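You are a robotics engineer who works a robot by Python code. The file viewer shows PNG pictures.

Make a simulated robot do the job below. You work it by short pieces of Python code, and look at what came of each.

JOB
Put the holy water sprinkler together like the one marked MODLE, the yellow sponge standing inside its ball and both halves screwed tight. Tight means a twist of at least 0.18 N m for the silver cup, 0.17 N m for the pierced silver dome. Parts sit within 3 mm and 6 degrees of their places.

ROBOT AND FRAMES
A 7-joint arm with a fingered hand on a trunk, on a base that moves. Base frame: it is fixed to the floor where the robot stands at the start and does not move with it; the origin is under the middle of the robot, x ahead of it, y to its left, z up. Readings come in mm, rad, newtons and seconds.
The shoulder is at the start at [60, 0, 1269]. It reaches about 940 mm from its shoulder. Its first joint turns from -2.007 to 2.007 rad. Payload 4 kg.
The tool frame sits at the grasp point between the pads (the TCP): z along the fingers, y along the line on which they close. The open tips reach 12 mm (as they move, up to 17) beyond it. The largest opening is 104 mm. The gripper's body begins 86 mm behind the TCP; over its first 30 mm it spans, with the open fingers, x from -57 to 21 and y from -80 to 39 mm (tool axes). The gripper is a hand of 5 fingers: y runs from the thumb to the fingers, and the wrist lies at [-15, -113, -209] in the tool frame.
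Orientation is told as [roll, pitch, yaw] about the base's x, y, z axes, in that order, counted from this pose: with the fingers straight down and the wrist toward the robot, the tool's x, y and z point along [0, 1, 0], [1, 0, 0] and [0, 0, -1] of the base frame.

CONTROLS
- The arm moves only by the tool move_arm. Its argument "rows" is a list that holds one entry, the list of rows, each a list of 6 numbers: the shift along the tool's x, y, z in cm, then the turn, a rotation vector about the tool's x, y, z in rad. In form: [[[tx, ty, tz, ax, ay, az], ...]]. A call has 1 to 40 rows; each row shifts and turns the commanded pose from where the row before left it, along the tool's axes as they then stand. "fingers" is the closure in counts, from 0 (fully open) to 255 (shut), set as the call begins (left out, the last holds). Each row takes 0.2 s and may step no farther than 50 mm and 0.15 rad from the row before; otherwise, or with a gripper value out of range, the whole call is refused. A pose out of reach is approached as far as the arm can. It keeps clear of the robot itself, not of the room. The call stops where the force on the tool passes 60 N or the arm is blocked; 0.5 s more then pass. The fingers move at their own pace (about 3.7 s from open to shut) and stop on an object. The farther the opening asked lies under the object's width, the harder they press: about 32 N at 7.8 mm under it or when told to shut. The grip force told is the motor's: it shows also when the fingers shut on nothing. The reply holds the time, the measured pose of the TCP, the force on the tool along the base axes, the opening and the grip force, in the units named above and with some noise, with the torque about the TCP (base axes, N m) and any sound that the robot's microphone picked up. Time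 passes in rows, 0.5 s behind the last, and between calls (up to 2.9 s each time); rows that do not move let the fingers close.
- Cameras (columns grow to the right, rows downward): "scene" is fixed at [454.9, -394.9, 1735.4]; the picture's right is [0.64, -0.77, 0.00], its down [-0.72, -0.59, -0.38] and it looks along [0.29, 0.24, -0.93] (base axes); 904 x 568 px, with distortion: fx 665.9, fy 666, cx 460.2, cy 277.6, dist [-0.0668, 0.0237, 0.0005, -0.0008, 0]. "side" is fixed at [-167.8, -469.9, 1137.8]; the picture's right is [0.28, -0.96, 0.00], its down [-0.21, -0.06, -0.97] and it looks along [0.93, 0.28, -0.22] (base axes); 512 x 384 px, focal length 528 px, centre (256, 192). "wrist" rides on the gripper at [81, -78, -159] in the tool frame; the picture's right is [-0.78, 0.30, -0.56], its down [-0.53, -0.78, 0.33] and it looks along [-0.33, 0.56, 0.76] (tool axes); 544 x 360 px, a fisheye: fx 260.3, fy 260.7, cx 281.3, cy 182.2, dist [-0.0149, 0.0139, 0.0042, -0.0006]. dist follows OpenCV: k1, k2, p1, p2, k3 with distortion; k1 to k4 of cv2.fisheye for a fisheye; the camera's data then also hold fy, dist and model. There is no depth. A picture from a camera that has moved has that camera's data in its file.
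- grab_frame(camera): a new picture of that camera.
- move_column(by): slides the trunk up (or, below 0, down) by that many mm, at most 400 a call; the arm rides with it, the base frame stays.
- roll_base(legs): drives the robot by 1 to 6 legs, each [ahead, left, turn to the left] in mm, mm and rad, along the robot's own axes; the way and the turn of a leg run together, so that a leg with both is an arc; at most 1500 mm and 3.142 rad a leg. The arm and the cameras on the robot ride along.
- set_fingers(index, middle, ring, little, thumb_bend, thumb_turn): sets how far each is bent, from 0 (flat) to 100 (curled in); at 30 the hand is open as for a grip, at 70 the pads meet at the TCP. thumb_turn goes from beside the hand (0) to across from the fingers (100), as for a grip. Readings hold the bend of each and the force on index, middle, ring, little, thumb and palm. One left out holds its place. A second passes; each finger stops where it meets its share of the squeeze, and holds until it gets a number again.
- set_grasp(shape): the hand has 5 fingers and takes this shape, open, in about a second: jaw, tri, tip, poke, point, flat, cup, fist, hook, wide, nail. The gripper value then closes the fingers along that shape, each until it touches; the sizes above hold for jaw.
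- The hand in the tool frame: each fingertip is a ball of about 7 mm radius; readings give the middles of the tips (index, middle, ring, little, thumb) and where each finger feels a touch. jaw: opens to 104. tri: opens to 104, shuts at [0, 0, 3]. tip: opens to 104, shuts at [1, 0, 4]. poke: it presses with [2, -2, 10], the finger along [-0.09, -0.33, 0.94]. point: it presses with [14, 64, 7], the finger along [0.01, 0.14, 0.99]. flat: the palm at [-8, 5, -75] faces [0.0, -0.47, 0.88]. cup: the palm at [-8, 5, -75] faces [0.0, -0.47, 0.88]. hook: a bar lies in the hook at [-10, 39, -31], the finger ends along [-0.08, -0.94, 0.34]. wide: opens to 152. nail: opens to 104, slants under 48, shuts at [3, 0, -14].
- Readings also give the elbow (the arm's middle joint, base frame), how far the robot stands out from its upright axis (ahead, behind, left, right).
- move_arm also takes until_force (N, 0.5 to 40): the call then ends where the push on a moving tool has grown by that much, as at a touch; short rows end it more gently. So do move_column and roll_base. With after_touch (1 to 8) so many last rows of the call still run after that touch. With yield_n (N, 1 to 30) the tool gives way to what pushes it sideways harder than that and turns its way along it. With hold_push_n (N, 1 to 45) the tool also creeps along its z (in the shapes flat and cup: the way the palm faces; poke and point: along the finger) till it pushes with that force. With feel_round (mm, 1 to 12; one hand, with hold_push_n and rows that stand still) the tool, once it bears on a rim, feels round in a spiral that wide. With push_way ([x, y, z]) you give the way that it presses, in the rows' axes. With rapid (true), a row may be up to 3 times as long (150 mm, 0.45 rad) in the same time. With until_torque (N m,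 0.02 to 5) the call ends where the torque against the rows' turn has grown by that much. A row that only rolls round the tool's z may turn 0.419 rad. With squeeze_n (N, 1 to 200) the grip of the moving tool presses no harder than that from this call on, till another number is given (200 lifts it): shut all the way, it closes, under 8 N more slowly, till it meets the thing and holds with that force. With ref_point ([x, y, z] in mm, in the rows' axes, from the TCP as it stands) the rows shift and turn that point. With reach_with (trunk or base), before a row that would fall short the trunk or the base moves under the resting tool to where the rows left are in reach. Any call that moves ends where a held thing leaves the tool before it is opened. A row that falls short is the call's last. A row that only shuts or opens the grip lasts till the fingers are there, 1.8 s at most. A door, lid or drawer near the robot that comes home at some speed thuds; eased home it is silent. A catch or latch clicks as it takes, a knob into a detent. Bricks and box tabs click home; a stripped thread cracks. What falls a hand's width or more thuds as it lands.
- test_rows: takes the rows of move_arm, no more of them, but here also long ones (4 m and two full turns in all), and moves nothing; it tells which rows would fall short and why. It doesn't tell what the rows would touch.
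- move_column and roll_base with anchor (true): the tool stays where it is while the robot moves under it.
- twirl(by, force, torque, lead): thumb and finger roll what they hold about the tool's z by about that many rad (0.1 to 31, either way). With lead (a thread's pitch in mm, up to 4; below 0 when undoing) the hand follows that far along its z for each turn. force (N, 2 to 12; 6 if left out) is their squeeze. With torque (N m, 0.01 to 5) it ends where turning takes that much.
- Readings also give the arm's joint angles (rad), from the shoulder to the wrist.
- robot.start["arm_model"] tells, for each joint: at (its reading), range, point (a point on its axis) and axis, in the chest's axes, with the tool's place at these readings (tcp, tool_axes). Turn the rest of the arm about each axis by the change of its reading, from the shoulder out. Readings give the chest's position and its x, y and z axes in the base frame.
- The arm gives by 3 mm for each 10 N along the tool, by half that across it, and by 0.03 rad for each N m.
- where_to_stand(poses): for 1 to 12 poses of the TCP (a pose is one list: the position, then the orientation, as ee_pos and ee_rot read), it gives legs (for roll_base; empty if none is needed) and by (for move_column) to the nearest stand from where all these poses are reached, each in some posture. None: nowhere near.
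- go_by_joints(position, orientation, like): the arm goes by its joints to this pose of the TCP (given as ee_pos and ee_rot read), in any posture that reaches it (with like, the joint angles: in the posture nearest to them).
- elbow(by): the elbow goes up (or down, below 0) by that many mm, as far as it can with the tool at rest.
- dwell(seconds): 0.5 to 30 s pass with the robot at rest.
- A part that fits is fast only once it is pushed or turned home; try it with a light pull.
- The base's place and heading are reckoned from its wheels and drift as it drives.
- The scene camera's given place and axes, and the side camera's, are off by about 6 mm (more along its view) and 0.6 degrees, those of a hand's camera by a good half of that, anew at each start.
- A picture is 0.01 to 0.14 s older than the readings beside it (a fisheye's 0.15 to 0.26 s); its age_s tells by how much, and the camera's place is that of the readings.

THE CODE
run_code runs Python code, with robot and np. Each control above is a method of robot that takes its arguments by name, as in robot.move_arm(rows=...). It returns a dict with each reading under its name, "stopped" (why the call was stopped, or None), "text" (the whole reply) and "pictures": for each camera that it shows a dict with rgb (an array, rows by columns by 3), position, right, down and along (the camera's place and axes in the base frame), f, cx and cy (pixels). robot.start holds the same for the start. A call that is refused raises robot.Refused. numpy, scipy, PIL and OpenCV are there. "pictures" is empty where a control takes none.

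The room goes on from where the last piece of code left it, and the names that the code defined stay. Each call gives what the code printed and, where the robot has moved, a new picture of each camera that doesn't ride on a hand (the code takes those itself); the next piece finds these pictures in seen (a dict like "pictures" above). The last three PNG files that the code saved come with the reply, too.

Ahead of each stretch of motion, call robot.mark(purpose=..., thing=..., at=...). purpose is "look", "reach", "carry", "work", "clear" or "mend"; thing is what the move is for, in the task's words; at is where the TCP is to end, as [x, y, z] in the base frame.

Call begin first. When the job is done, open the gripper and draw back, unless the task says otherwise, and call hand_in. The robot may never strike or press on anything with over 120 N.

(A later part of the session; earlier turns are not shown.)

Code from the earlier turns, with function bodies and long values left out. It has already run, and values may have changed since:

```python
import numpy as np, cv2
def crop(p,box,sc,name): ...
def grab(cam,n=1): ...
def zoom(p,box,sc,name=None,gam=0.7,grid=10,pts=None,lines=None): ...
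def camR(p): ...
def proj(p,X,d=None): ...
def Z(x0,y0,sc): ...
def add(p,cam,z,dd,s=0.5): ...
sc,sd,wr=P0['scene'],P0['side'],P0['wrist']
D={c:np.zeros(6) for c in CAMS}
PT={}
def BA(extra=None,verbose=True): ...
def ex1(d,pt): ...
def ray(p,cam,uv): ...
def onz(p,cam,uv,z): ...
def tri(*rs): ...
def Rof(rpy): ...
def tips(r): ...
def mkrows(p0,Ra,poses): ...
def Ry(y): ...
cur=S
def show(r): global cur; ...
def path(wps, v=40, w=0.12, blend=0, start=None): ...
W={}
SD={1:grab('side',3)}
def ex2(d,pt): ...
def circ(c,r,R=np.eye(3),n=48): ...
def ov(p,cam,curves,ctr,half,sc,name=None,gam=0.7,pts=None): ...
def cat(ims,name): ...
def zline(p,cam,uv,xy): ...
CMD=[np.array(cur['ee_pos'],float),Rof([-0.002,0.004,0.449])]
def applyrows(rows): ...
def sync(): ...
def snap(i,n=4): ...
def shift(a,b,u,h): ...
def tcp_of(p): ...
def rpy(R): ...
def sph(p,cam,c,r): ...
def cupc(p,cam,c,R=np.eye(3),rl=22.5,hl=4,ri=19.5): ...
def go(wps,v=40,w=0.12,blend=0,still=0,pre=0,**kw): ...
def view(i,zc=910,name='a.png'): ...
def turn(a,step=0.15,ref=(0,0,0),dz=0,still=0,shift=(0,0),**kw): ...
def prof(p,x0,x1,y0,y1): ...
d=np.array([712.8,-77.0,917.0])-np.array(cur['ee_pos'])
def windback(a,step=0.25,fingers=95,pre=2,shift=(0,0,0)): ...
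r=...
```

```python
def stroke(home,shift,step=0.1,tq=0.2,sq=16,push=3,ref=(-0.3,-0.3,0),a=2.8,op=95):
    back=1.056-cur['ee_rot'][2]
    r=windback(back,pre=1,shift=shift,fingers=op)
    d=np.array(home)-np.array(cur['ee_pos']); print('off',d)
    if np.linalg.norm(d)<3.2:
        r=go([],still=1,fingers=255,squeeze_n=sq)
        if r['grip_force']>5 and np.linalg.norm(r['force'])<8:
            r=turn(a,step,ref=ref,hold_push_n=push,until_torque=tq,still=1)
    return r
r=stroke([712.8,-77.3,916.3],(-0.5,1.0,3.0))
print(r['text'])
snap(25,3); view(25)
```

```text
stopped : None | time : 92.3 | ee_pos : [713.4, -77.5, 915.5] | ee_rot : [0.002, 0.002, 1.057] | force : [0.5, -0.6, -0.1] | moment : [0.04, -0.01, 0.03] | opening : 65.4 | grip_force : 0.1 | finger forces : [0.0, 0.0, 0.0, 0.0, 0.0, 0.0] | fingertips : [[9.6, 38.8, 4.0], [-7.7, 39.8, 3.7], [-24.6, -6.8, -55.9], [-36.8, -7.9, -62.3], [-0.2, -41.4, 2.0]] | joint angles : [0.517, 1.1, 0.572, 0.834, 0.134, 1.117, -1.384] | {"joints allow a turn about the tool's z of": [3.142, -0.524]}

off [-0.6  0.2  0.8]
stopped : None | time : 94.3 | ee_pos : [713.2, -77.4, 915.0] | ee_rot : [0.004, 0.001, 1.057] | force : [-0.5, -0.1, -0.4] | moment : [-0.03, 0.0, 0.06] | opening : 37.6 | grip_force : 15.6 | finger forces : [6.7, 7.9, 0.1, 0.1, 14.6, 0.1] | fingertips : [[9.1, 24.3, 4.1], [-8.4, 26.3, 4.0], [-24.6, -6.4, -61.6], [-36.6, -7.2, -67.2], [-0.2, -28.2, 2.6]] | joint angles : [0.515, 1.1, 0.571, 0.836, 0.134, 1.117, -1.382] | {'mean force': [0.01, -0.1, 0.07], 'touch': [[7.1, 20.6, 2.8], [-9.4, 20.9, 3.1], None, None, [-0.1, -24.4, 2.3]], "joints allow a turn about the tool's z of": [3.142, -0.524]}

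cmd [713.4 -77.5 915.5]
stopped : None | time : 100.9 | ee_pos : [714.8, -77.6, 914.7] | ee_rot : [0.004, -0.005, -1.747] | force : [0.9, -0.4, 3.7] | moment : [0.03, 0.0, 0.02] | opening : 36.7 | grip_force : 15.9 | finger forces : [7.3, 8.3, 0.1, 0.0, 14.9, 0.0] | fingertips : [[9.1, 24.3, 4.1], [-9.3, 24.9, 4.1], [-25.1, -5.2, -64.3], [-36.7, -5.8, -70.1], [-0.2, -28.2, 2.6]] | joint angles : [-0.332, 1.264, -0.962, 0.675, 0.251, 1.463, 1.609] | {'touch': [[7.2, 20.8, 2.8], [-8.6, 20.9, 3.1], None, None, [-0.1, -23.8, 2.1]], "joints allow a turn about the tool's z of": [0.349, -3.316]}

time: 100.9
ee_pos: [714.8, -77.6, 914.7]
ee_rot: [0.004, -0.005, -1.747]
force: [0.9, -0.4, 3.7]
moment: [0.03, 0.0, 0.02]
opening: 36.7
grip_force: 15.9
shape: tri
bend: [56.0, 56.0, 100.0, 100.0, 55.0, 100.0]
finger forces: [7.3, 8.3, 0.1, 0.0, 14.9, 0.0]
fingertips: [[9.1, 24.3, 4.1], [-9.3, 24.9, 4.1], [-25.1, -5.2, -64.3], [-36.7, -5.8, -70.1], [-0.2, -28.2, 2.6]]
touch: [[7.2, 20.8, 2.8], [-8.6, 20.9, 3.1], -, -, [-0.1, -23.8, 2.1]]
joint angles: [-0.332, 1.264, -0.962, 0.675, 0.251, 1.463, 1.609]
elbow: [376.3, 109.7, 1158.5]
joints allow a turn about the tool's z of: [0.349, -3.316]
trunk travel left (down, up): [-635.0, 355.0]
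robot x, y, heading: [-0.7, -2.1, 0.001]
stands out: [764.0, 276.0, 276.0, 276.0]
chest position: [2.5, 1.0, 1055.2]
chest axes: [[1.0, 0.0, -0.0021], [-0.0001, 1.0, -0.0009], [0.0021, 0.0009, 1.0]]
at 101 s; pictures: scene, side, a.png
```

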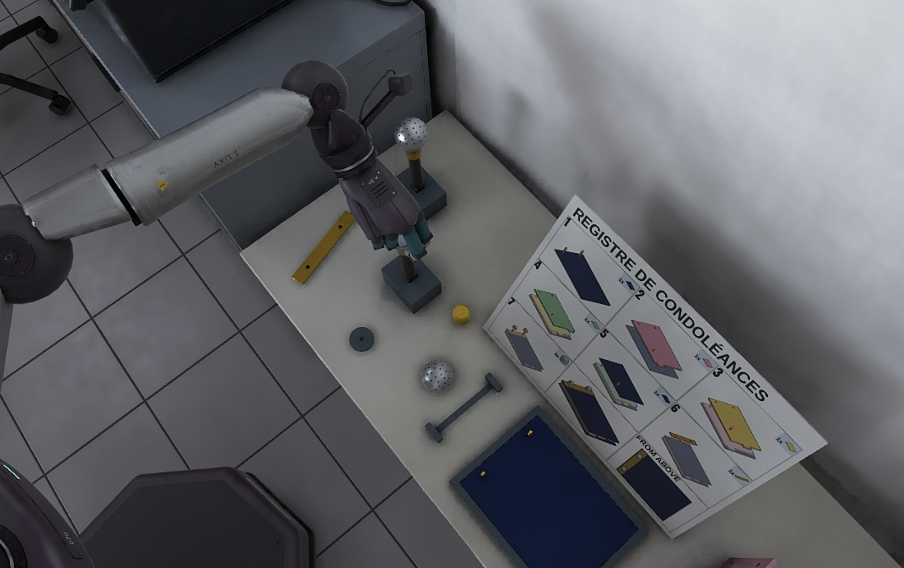

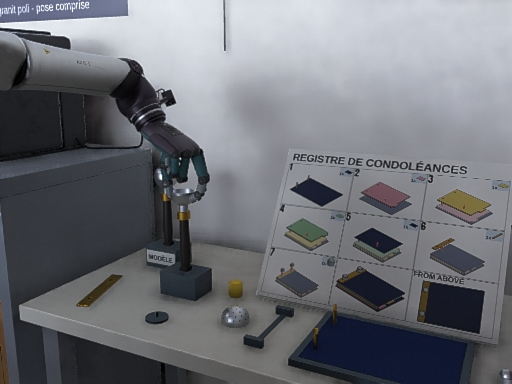

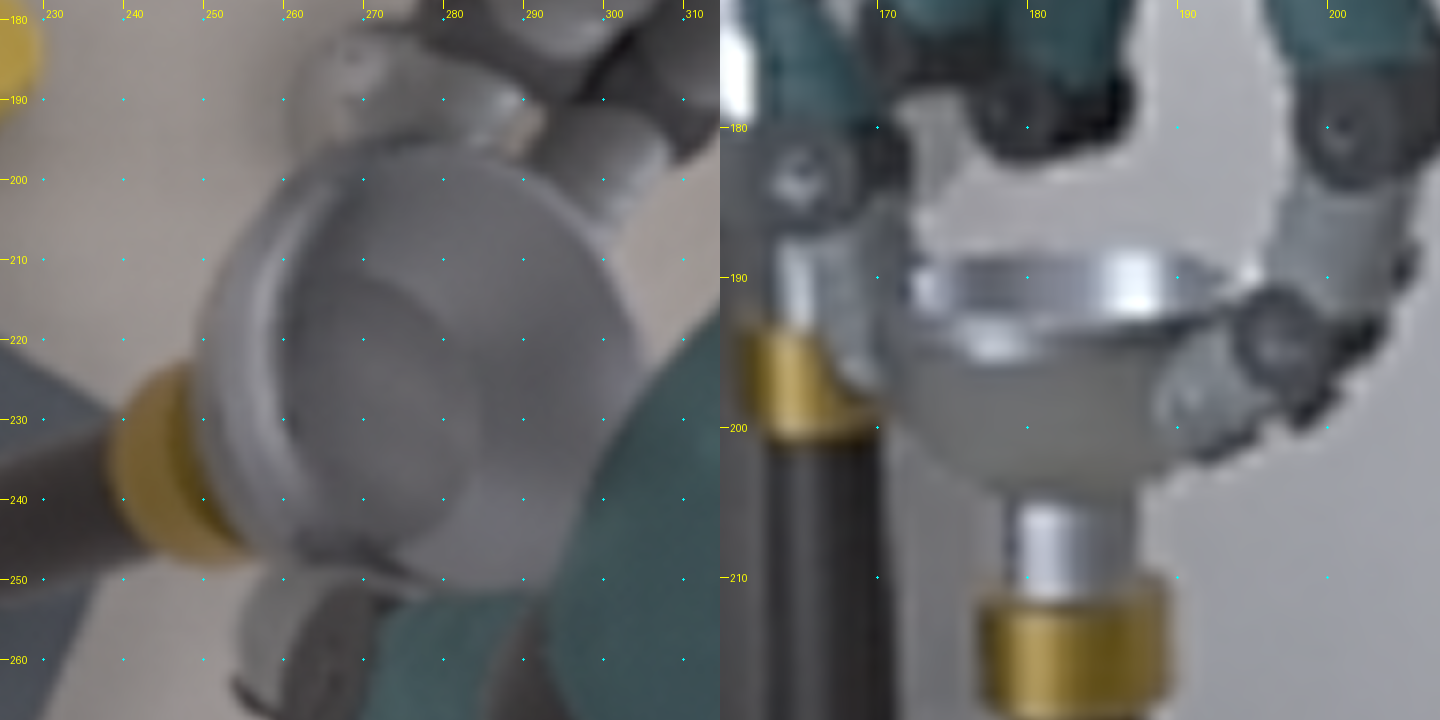

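```python
r=stroke([712.8,-77.3,916.0],(-0.5,1.0,3.6))
print(r['text'])
snap(26,3); view(26)
```

```text
stopped : None | time : 105.1 | ee_pos : [711.5, -77.2, 917.5] | ee_rot : [-0.004, 0.0, 1.068] | force : [0.6, -0.7, 0.2] | moment : [0.0, -0.02, 0.03] | opening : 64.9 | grip_force : 0.0 | finger forces : [0.1, 0.0, 0.0, 0.1, 0.0, 0.0] | fingertips : [[8.4, 39.3, 4.3], [-8.3, 39.6, 4.1], [-24.6, -6.5, -55.8], [-36.9, -8.0, -62.1], [-0.6, -41.4, 3.3]] | joint angles : [0.531, 1.105, 0.613, 0.84, 0.094, 1.114, -1.377] | {"joints allow a turn about the tool's z of": [3.142, -0.524]}

off [ 1.3 -0.1 -1.5]
stopped : None | time : 106.9 | ee_pos : [712.5, -76.9, 914.5] | ee_rot : [0.0, 0.002, 1.067] | force : [0.2, -0.3, 0.6] | moment : [0.01, -0.01, 0.01] | opening : 38.7 | grip_force : 16.5 | finger forces : [8.1, 7.8, 0.0, 0.0, 15.0, 0.1] | fingertips : [[9.1, 26.2, 3.8], [-9.6, 25.8, 3.8], [-25.2, -7.8, -61.1], [-36.1, -8.4, -67.4], [0.3, -29.0, 3.2]] | joint angles : [0.531, 1.105, 0.611, 0.84, 0.096, 1.114, -1.375] | {'mean force': [0.01, -0.08, -0.11], 'touch': [[7.6, 22.0, 3.4], [-7.0, 22.0, 2.9], None, None, [1.6, -23.8, 1.6]], "joints allow a turn about the tool's z of": [3.142, -0.524]}

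cmd [711.5 -77.2 917.5]
stopped : None | time : 113.1 | ee_pos : [714.0, -78.1, 914.7] | ee_rot : [-0.003, -0.004, -1.735] | force : [0.7, -0.2, 3.2] | moment : [-0.01, 0.0, 0.03] | opening : 39.5 | grip_force : 15.9 | finger forces : [8.3, 6.7, 0.0, 0.1, 14.9, 0.0] | fingertips : [[9.4, 24.2, 2.6], [-10.2, 26.4, 3.7], [-25.2, -5.0, -65.6], [-37.0, -4.6, -70.9], [-0.7, -28.6, 2.8]] | joint angles : [-0.33, 1.255, -0.937, 0.679, 0.225, 1.456, 1.607] | {'touch': [[8.0, 21.5, 2.6], [-7.4, 21.9, 1.4], None, None, [0.2, -24.3, 1.8]], "joints allow a turn about the tool's z of": [0.349, -3.316]}

time: 113.1
ee_pos: [714.0, -78.1, 914.7]
ee_rot: [-0.003, -0.004, -1.735]
force: [0.7, -0.2, 3.2]
moment: [-0.01, 0.0, 0.03]
opening: 39.5
grip_force: 15.9
shape: tri
bend: [56.0, 56.0, 100.0, 100.0, 56.0, 100.0]
finger forces: [8.3, 6.7, 0.0, 0.1, 14.9, 0.0]
fingertips: [[9.4, 24.2, 2.6], [-10.2, 26.4, 3.7], [-25.2, -5.0, -65.6], [-37.0, -4.6, -70.9], [-0.7, -28.6, 2.8]]
touch: [[8.0, 21.5, 2.6], [-7.4, 21.9, 1.4], -, -, [0.2, -24.3, 1.8]]
joint angles: [-0.33, 1.255, -0.937, 0.679, 0.225, 1.456, 1.607]
elbow: [373.0, 107.3, 1162.6]
joints allow a turn about the tool's z of: [0.349, -3.316]
trunk travel left (down, up): [-635.0, 355.0]
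robot x, y, heading: [-0.7, -2.1, 0.001]
stands out: [763.0, 276.0, 276.0, 276.0]
chest position: [3.2, 0.6, 1055.2]
chest axes: [[1.0, 0.0, -0.0022], [0.0, 1.0, -0.0009], [0.0022, 0.0009, 1.0]]
at 113 s; pictures: scene, side, a.png
```

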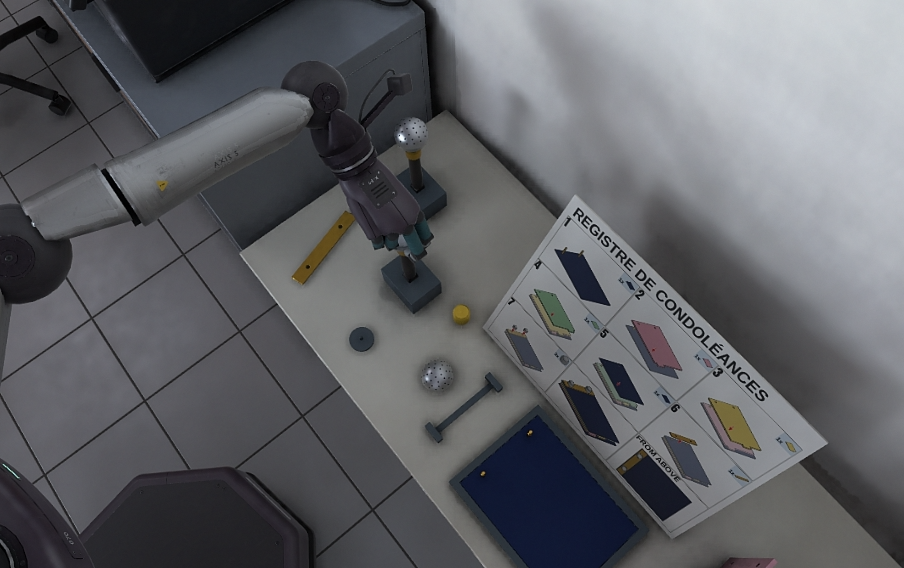

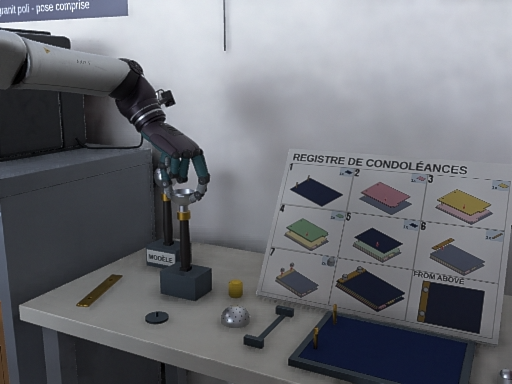

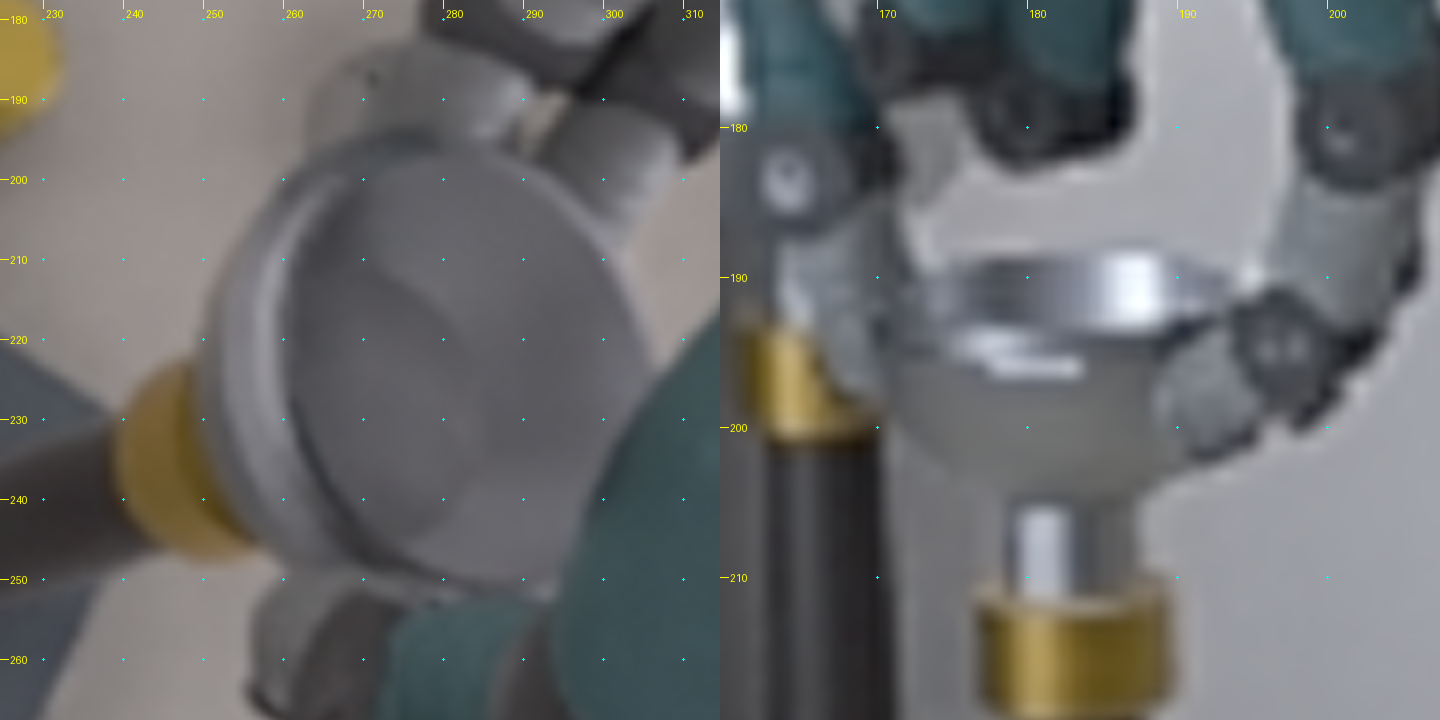

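```python
r=stroke([712.8,-77.3,915.7],(-0.2,0.7,3.2),step=0.09)
print(r['text'])
snap(27,3); view(27)
```

```text
stopped : None | time : 117.2 | ee_pos : [712.2, -76.8, 916.4] | ee_rot : [-0.001, 0.002, 1.059] | force : [-0.8, -1.0, -0.4] | moment : [-0.02, -0.02, -0.01] | opening : 65.1 | grip_force : 0.1 | finger forces : [0.0, 0.0, 0.1, 0.0, 0.0, 0.0] | fingertips : [[8.4, 39.9, 4.4], [-9.5, 40.7, 3.2], [-25.2, -6.8, -55.2], [-35.9, -9.1, -61.9], [0.1, -40.7, 2.7]] | joint angles : [0.543, 1.107, 0.637, 0.846, 0.07, 1.105, -1.36] | {"joints allow a turn about the tool's z of": [3.142, -0.524]}

off [ 0.6 -0.5 -0.7]
stopped : None | time : 119.0 | ee_pos : [713.0, -77.3, 915.4] | ee_rot : [0.0, 0.002, 1.055] | force : [0.0, 0.2, 0.9] | moment : [0.05, -0.03, -0.01] | opening : 38.4 | grip_force : 16.0 | finger forces : [6.4, 8.1, 0.0, 0.0, 14.9, 0.0] | fingertips : [[9.3, 25.0, 4.4], [-9.2, 25.4, 3.8], [-24.4, -6.4, -60.8], [-35.6, -6.8, -65.5], [1.0, -28.7, 2.5]] | joint angles : [0.541, 1.108, 0.637, 0.846, 0.07, 1.103, -1.358] | {'mean force': [-0.03, 0.14, 0.09], 'touch': [[6.1, 21.1, 3.1], [-8.4, 22.7, 2.7], None, None, [0.2, -23.9, 1.9]], "joints allow a turn about the tool's z of": [3.142, -0.524]}

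cmd [712.2 -76.8 916.4]
stopped : None | time : 126.4 | ee_pos : [713.1, -77.3, 913.5] | ee_rot : [-0.001, -0.002, -1.744] | force : [0.3, -0.2, 3.7] | moment : [0.04, 0.0, 0.06] | opening : 38.1 | grip_force : 15.5 | finger forces : [8.4, 8.1, 0.0, 0.0, 14.2, 0.0] | fingertips : [[9.3, 25.0, 4.4], [-9.2, 25.4, 3.8], [-24.7, -4.7, -64.9], [-36.4, -5.1, -70.9], [1.0, -28.7, 2.5]] | joint angles : [-0.325, 1.25, -0.916, 0.679, 0.209, 1.457, 1.621] | {'touch': [[5.5, 20.9, 3.8], [-8.1, 20.4, 3.0], None, None, [-0.2, -23.5, 2.4]], "joints allow a turn about the tool's z of": [0.349, -3.316]}

time: 126.4
ee_pos: [713.1, -77.3, 913.5]
ee_rot: [-0.001, -0.002, -1.744]
force: [0.3, -0.2, 3.7]
moment: [0.04, 0.0, 0.06]
opening: 38.1
grip_force: 15.5
shape: tri
bend: [57.0, 56.0, 100.0, 100.0, 55.0, 100.0]
finger forces: [8.4, 8.1, 0.0, 0.0, 14.2, 0.0]
fingertips: [[9.3, 25.0, 4.4], [-9.2, 25.4, 3.8], [-24.7, -4.7, -64.9], [-36.4, -5.1, -70.9], [1.0, -28.7, 2.5]]
touch: [[5.5, 20.9, 3.8], [-8.1, 20.4, 3.0], -, -, [-0.2, -23.5, 2.4]]
joint angles: [-0.325, 1.25, -0.916, 0.679, 0.209, 1.457, 1.621]
elbow: [377.4, 105.2, 1166.2]
joints allow a turn about the tool's z of: [0.349, -3.316]
trunk travel left (down, up): [-635.0, 355.0]
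robot x, y, heading: [-0.7, -2.1, 0.001]
stands out: [763.0, 276.0, 276.0, 276.0]
chest position: [1.5, 1.5, 1055.7]
chest axes: [[1.0, 0.0, -0.0021], [0.0, 1.0, -0.0009], [0.0021, 0.0009, 1.0]]
at 126 s; pictures: scene, side, a.png
```

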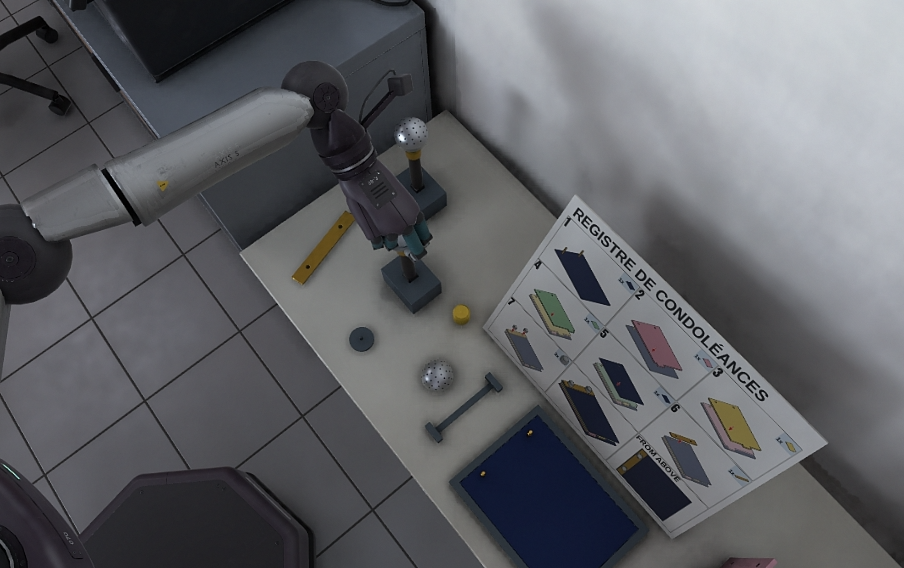

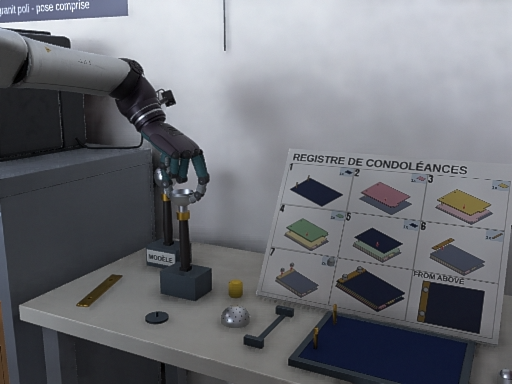

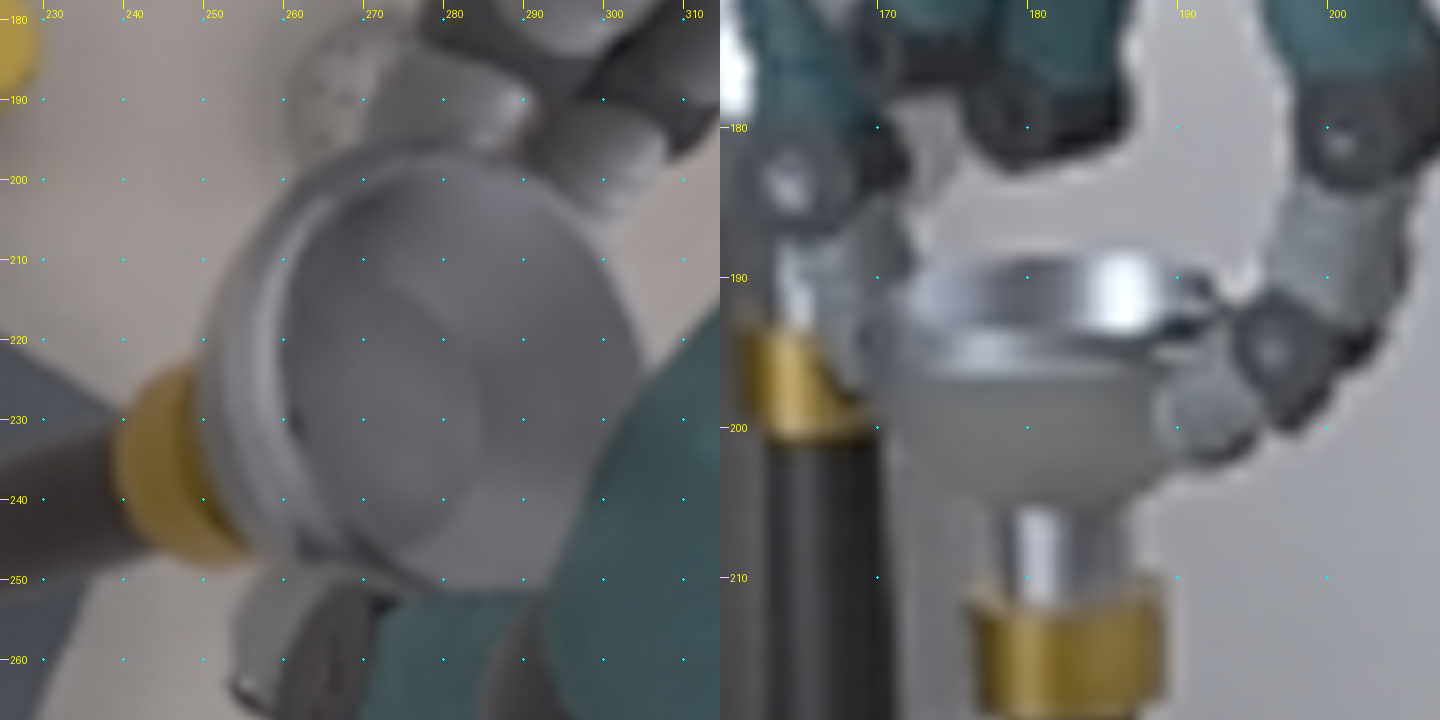

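```python
r=stroke([712.8,-77.3,915.4],(0.0,0.5,3.4),step=0.075,tq=0.16)
print(r['text'])
snap(28,3); view(28)
```

```text
stopped : None | time : 130.6 | ee_pos : [712.3, -78.4, 916.2] | ee_rot : [0.004, 0.001, 1.055] | force : [-0.6, 0.4, -0.2] | moment : [0.0, 0.0, -0.04] | opening : 66.2 | grip_force : 0.0 | finger forces : [0.0, 0.0, 0.0, 0.0, 0.0, 0.0] | fingertips : [[9.1, 39.9, 3.7], [-8.4, 40.3, 3.3], [-24.9, -7.0, -56.2], [-36.4, -9.3, -62.1], [-0.2, -41.2, 2.9]] | joint angles : [0.548, 1.114, 0.654, 0.84, 0.052, 1.112, -1.347] | {"joints allow a turn about the tool's z of": [3.142, -0.524]}

off [ 0.5  1.1 -0.8]
stopped : None | time : 132.6 | ee_pos : [712.0, -78.2, 915.5] | ee_rot : [0.004, 0.001, 1.055] | force : [0.3, 0.1, 0.2] | moment : [0.03, -0.03, 0.04] | opening : 38.7 | grip_force : 16.2 | finger forces : [7.6, 8.4, 0.0, 0.0, 16.1, 0.0] | fingertips : [[8.9, 25.4, 3.7], [-9.1, 26.3, 4.8], [-24.7, -6.9, -62.1], [-36.6, -7.5, -68.1], [0.6, -29.6, 2.3]] | joint angles : [0.548, 1.114, 0.654, 0.841, 0.052, 1.108, -1.347] | {'mean force': [0.17, 0.19, -0.03], 'touch': [[8.2, 21.1, 2.4], [-7.0, 22.3, 2.6], None, None, [1.0, -25.5, 1.2]], "joints allow a turn about the tool's z of": [3.142, -0.524]}

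cmd [712.3 -78.4 916.2]
stopped : stopped in row 17: the torque grew by the amount asked; the commanded pose is now the measured one | time : 138.1 | ee_pos : [713.3, -77.9, 914.2] | ee_rot : [0.002, -0.007, -0.072] | force : [2.1, 0.7, 0.1] | moment : [0.0, -0.09, 0.12] | opening : 37.6 | grip_force : 16.1 | finger forces : [8.2, 9.5, 0.0, 0.0, 13.7, 0.0] | fingertips : [[8.9, 25.4, 3.7], [-7.9, 26.4, 4.0], [-25.4, -4.4, -65.4], [-36.9, -5.6, -70.9], [1.4, -28.6, 3.4]] | joint angles : [0.171, 0.768, 0.023, 1.353, 0.112, 0.37, -0.182] | {'touch': [[7.0, 19.5, 3.1], [-7.6, 21.4, 3.5], None, None, [-0.9, -24.3, 1.7]], "joints allow a turn about the tool's z of": [1.92, -1.571], 'stopped in row 17': 'the torque grew by the amount asked; the commanded pose is now the measured one'}

time: 138.1
ee_pos: [713.3, -77.9, 914.2]
ee_rot: [0.002, -0.007, -0.072]
force: [2.1, 0.7, 0.1]
moment: [0.0, -0.09, 0.12]
opening: 37.6
grip_force: 16.1
shape: tri
bend: [57.0, 56.0, 100.0, 100.0, 55.0, 100.0]
finger forces: [8.2, 9.5, 0.0, 0.0, 13.7, 0.0]
fingertips: [[8.9, 25.4, 3.7], [-7.9, 26.4, 4.0], [-25.4, -4.4, -65.4], [-36.9, -5.6, -70.9], [1.4, -28.6, 3.4]]
touch: [[7.0, 19.5, 3.1], [-7.6, 21.4, 3.5], -, -, [-0.9, -24.3, 1.7]]
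joint angles: [0.171, 0.768, 0.023, 1.353, 0.112, 0.37, -0.182]
elbow: [298.9, -44.6, 1309.2]
joints allow a turn about the tool's z of: [1.92, -1.571]
trunk travel left (down, up): [-635.0, 355.0]
robot x, y, heading: [-0.7, -2.1, 0.001]
stands out: [774.0, 276.0, 276.0, 276.0]
chest position: [2.0, -0.6, 1055.5]
chest axes: [[1.0, -0.0001, -0.0021], [0.0001, 1.0, -0.0002], [0.0021, 0.0002, 1.0]]
stopped in row 17: the torque grew by the amount asked; the commanded pose is now the measured one
at 138 s; pictures: scene, side, a.png
```

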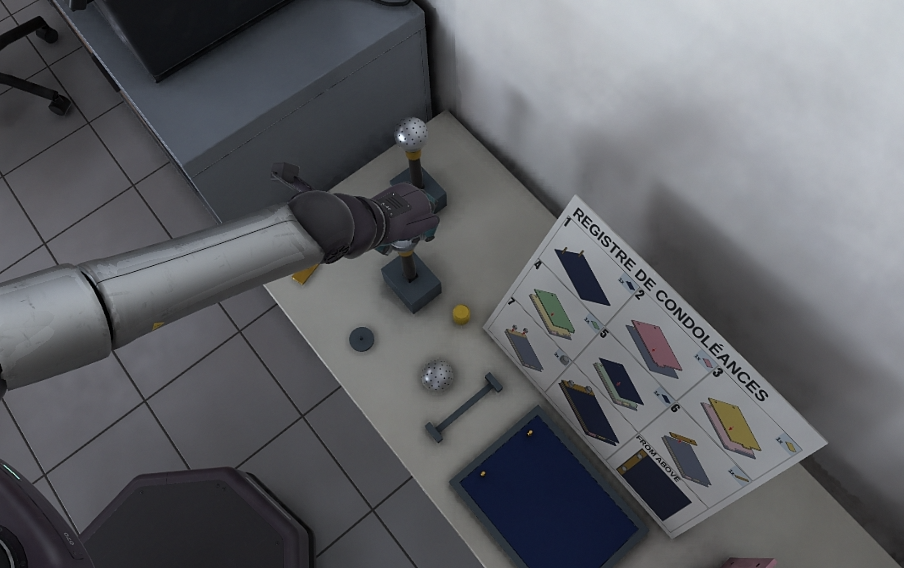

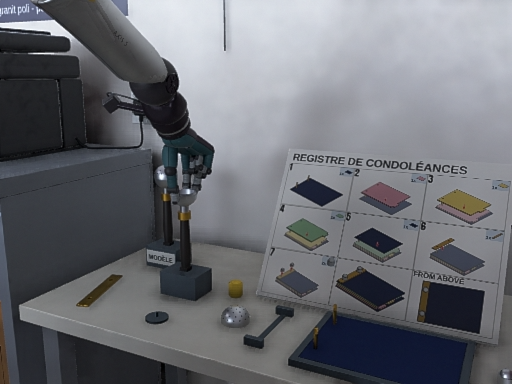

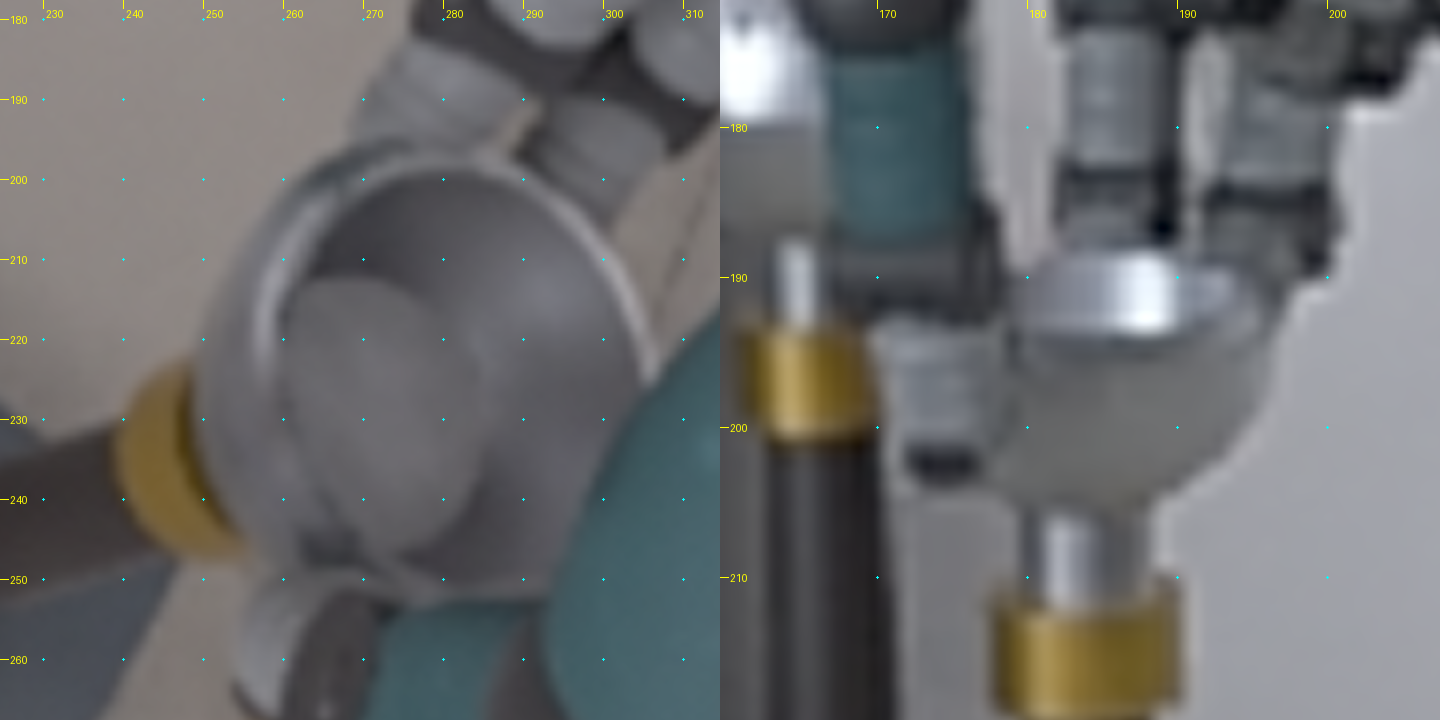

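```python
def tighten(goal,sq,maxit=6,da=0.09):
    for k in range(maxit):
        m0=cur['moment'][2]
        r=turn(da,0.03,until_torque=float(max(0.08,goal+0.06-m0)),squeeze_n=sq,still=1)
        print('>>> yaw',r['ee_rot'][2],'Mz',r['moment'][2],[l for l in r['text'].split('\n') if 'sound' in l or 'crack' in l or 'heard' in l])
        if r['stopped'] or r['moment'][2]>=goal or r['moment'][2]<m0-0.06: break
tighten(0.26,22,maxit=4)
snap(29,3); view(29)
```

```text
stopped : None | time : 139.3 | ee_pos : [713.8, -77.6, 914.3] | ee_rot : [0.001, -0.009, -0.158] | force : [1.2, 1.2, -0.1] | moment : [-0.02, -0.09, 0.22] | opening : 35.5 | grip_force : 22.4 | finger forces : [10.6, 10.9, 0.1, 0.0, 18.1, 0.0] | fingertips : [[9.6, 23.6, 4.3], [-8.5, 25.2, 4.0], [-25.4, -4.4, -65.4], [-36.9, -5.6, -70.9], [-0.6, -29.6, 2.7]] | joint angles : [0.089, 0.764, -0.079, 1.361, 0.11, 0.361, -0.058] | {'touch': [[7.0, 20.6, 2.8], [-7.8, 20.6, 3.0], None, None, [-0.6, -23.6, 1.3]], "joints allow a turn about the tool's z of": [1.92, -1.745]}

>>> yaw -0.158 Mz 0.22 []
stopped : None | time : 140.3 | ee_pos : [713.8, -75.6, 913.8] | ee_rot : [0.006, -0.009, -0.245] | force : [1.0, 2.5, 0.3] | moment : [0.01, -0.06, 0.27] | opening : 35.5 | grip_force : 22.4 | finger forces : [10.6, 10.9, 0.1, 0.1, 18.3, 0.0] | fingertips : [[9.6, 23.6, 4.3], [-8.5, 25.2, 4.0], [-25.4, -4.4, -65.4], [-36.9, -5.6, -70.9], [-0.6, -29.6, 2.7]] | joint angles : [0.01, 0.77, -0.176, 1.363, 0.106, 0.365, 0.063] | {'touch': [[6.4, 20.2, 1.9], [-8.1, 21.0, 2.3], None, None, [-1.7, -24.5, 2.7]], "joints allow a turn about the tool's z of": [1.745, -1.745]}

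>>> yaw -0.245 Mz 0.27 []
at 140 s; pictures: scene, side, a.png
```

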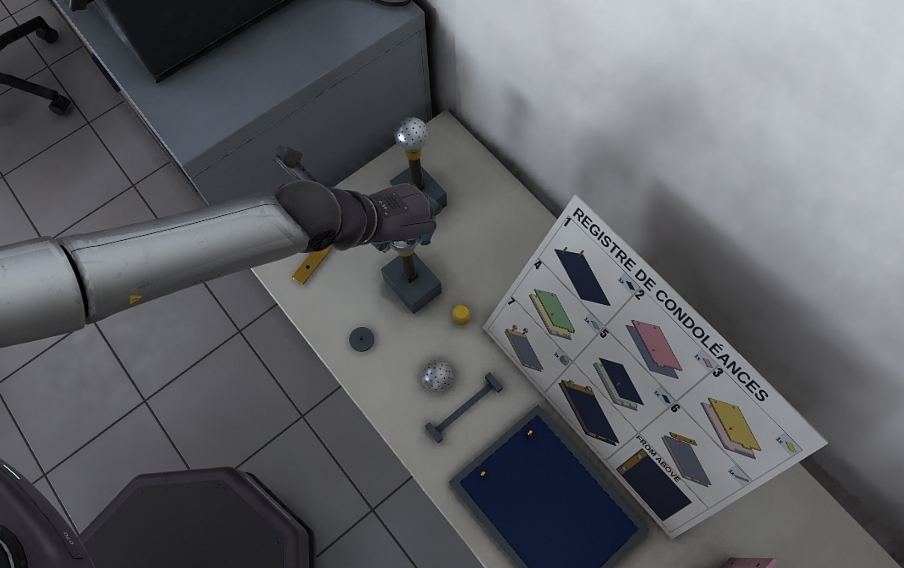

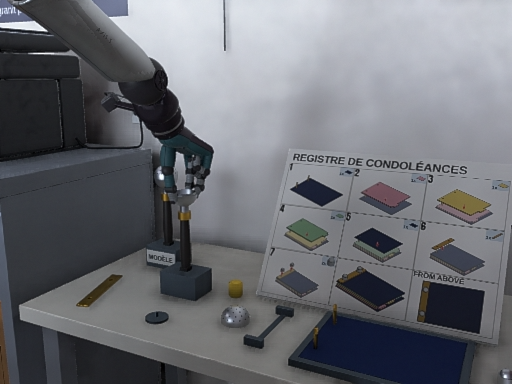

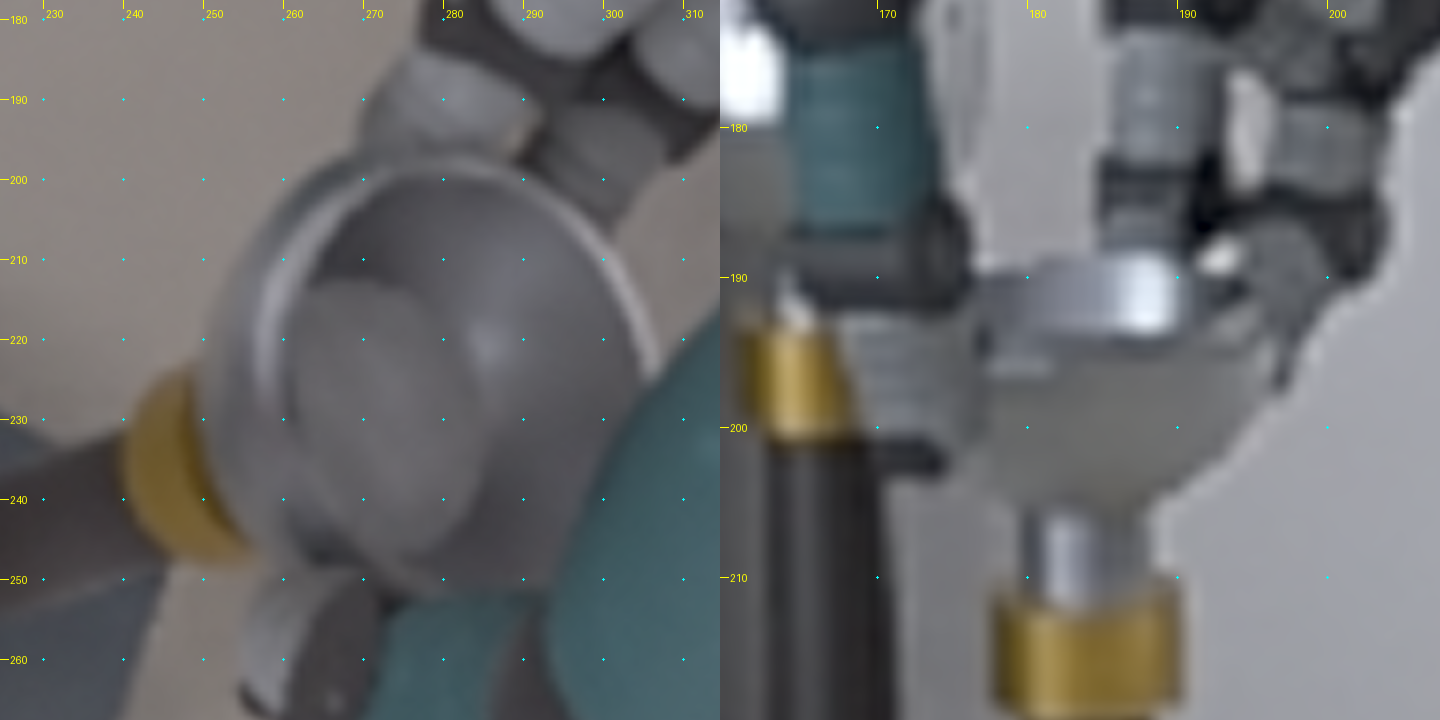

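```python
sp=PT['sponge'].copy()
def spc(c,r=13,zb=721.5): return [circ(c,r-1.5),circ(c-[0,0,2.5],r),circ([c[0],c[1],zb+2.5],r)]
cat([ov(sd,'side',spc(sp),sp-[0,0,13],14,13),ov(sc,'scene',spc(sp),sp-[0,0,13],14,13),ov(W[27],'wrist',spc(sp),sp-[0,0,13],18,10),ov(W[22],'wrist',spc(sp),sp-[0,0,13],18,10)],'a.png')
dm=np.array([623.8,-207.5,722.0])
def domec(p,cam,c,R=np.eye(3),r=25):
    S_=sph(p,cam,c,r); S_=S_[(S_-c)@R[:,2]>0]
    return [circ(c,r,R)]+[np.array([a,a+.15]) for a in S_]
cat([ov(p,cam,domec(p,cam,dm),dm+[0,0,10],h,s_) for p,cam,h,s_ in [(sd,'side',20,9),(sc,'scene',20,9),(W[6],'wrist',20,9),(W[1],'wrist',20,9)]],'b.png')
c0=np.array([590.3,-75.2,760]);
cat([ov(p,cam,cupc(p,cam,c0)[:2]+[circ(c0-[0,0,15],14.5)],c0-[0,0,5],h,s_) for p,cam,h,s_ in [(W[11],'wrist',40,6),(W[10],'wrist',34,7),(sc,'scene',20,12)]],'c.png')
```

```text
at 140 s; pictures: a.png, b.png, c.png
```

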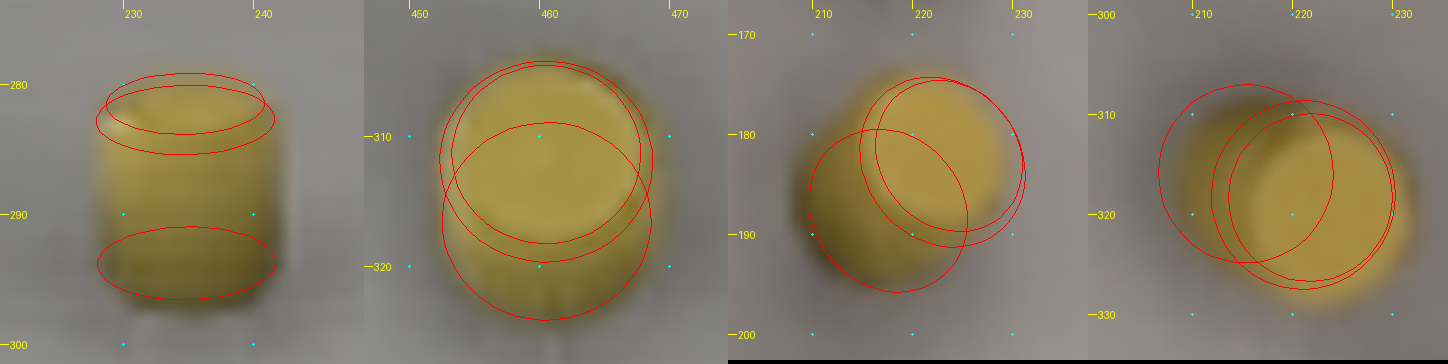

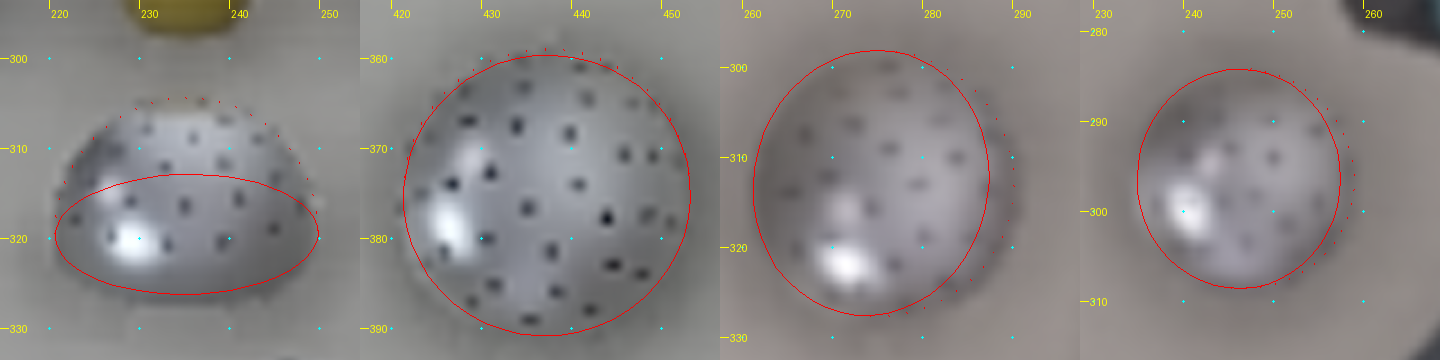

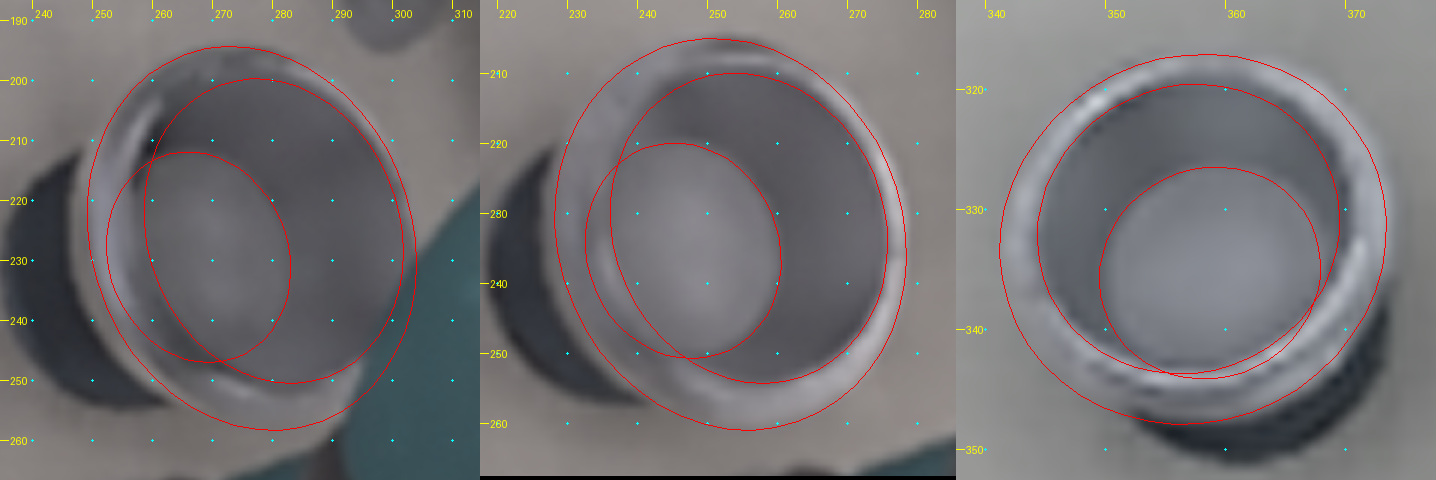

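```python
robot.mark(purpose='clear',thing='silver cup',at=[713,-78,950])
r=go([([713,-77,950],-0.2),([719,-150,950],0.3)],v=22,blend=0.7,pre=1,fingers=100)
robot.mark(purpose='reach',thing='yellow sponge',at=[722.5,-175,748])
snap(30,3)
r=go([([720,-174,925],0.45),([721,-174.5,800],0.45)],v=26,blend=0.7,still=2,fingers=148)
snap(31,3)
sp=np.array([721.6,-174.6,749.5])
cat([ov(W[31],'wrist',spc(sp,13.5,720.3),sp+[0,0,10],55,7,pts=tips(cur)),ov(SD[31],'side',spc(sp,13.5,720.3),sp+[0,0,50],50,7,pts=tips(cur))],'a.png')
zoom(W[31],(0,0,544,360),2.5,'b.png',grid=40,pts=proj(W[31],list(PT.values()),D['wrist']))
print(tcp_of(W[31])[0])
```

```text
stopped : None | time : 143.5 | ee_pos : [717.9, -153.7, 951.3] | ee_rot : [-0.001, 0.003, 0.294] | force : [-0.3, -0.7, -0.7] | moment : [-0.01, -0.01, 0.02] | opening : 64.2 | grip_force : 0.0 | finger forces : [0.0, 0.1, 0.0, 0.0, 0.0, 0.0] | fingertips : [[9.4, 38.8, 3.6], [-8.8, 39.1, 4.6], [-24.4, -6.8, -56.4], [-35.8, -10.3, -62.0], [0.0, -39.7, 3.1]] | joint angles : [0.529, 0.864, 0.346, 1.103, 0.187, 0.688, -0.778] | {"joints allow a turn about the tool's z of": [2.269, -0.873]}

cmd [ 719. -150.  950.]
stopped : None | time : 145.6 | ee_pos : [720.3, -178.1, 800.0] | ee_rot : [0.0, 0.009, 0.443] | force : [0.0, -0.1, 0.8] | moment : [0.02, 0.02, 0.02] | opening : 43.6 | grip_force : 0.1 | finger forces : [0.0, 0.0, 0.1, 0.1, 0.0, 0.0] | fingertips : [[7.3, 28.3, 3.6], [-8.9, 28.9, 4.1], [-25.1, -7.0, -54.7], [-37.1, -8.3, -61.7], [0.2, -29.4, 3.3]] | joint angles : [0.609, 1.18, 0.442, 1.009, 0.182, 0.6, -1.087] | {'mean force': [0.08, -0.37, -0.04], "joints allow a turn about the tool's z of": [2.443, -0.698]}

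cmd [ 721.  -174.5  800. ]
[ 718.39568514 -179.82684724  800.14954476]
at 146 s; pictures: scene, side, a.png, b.png
```

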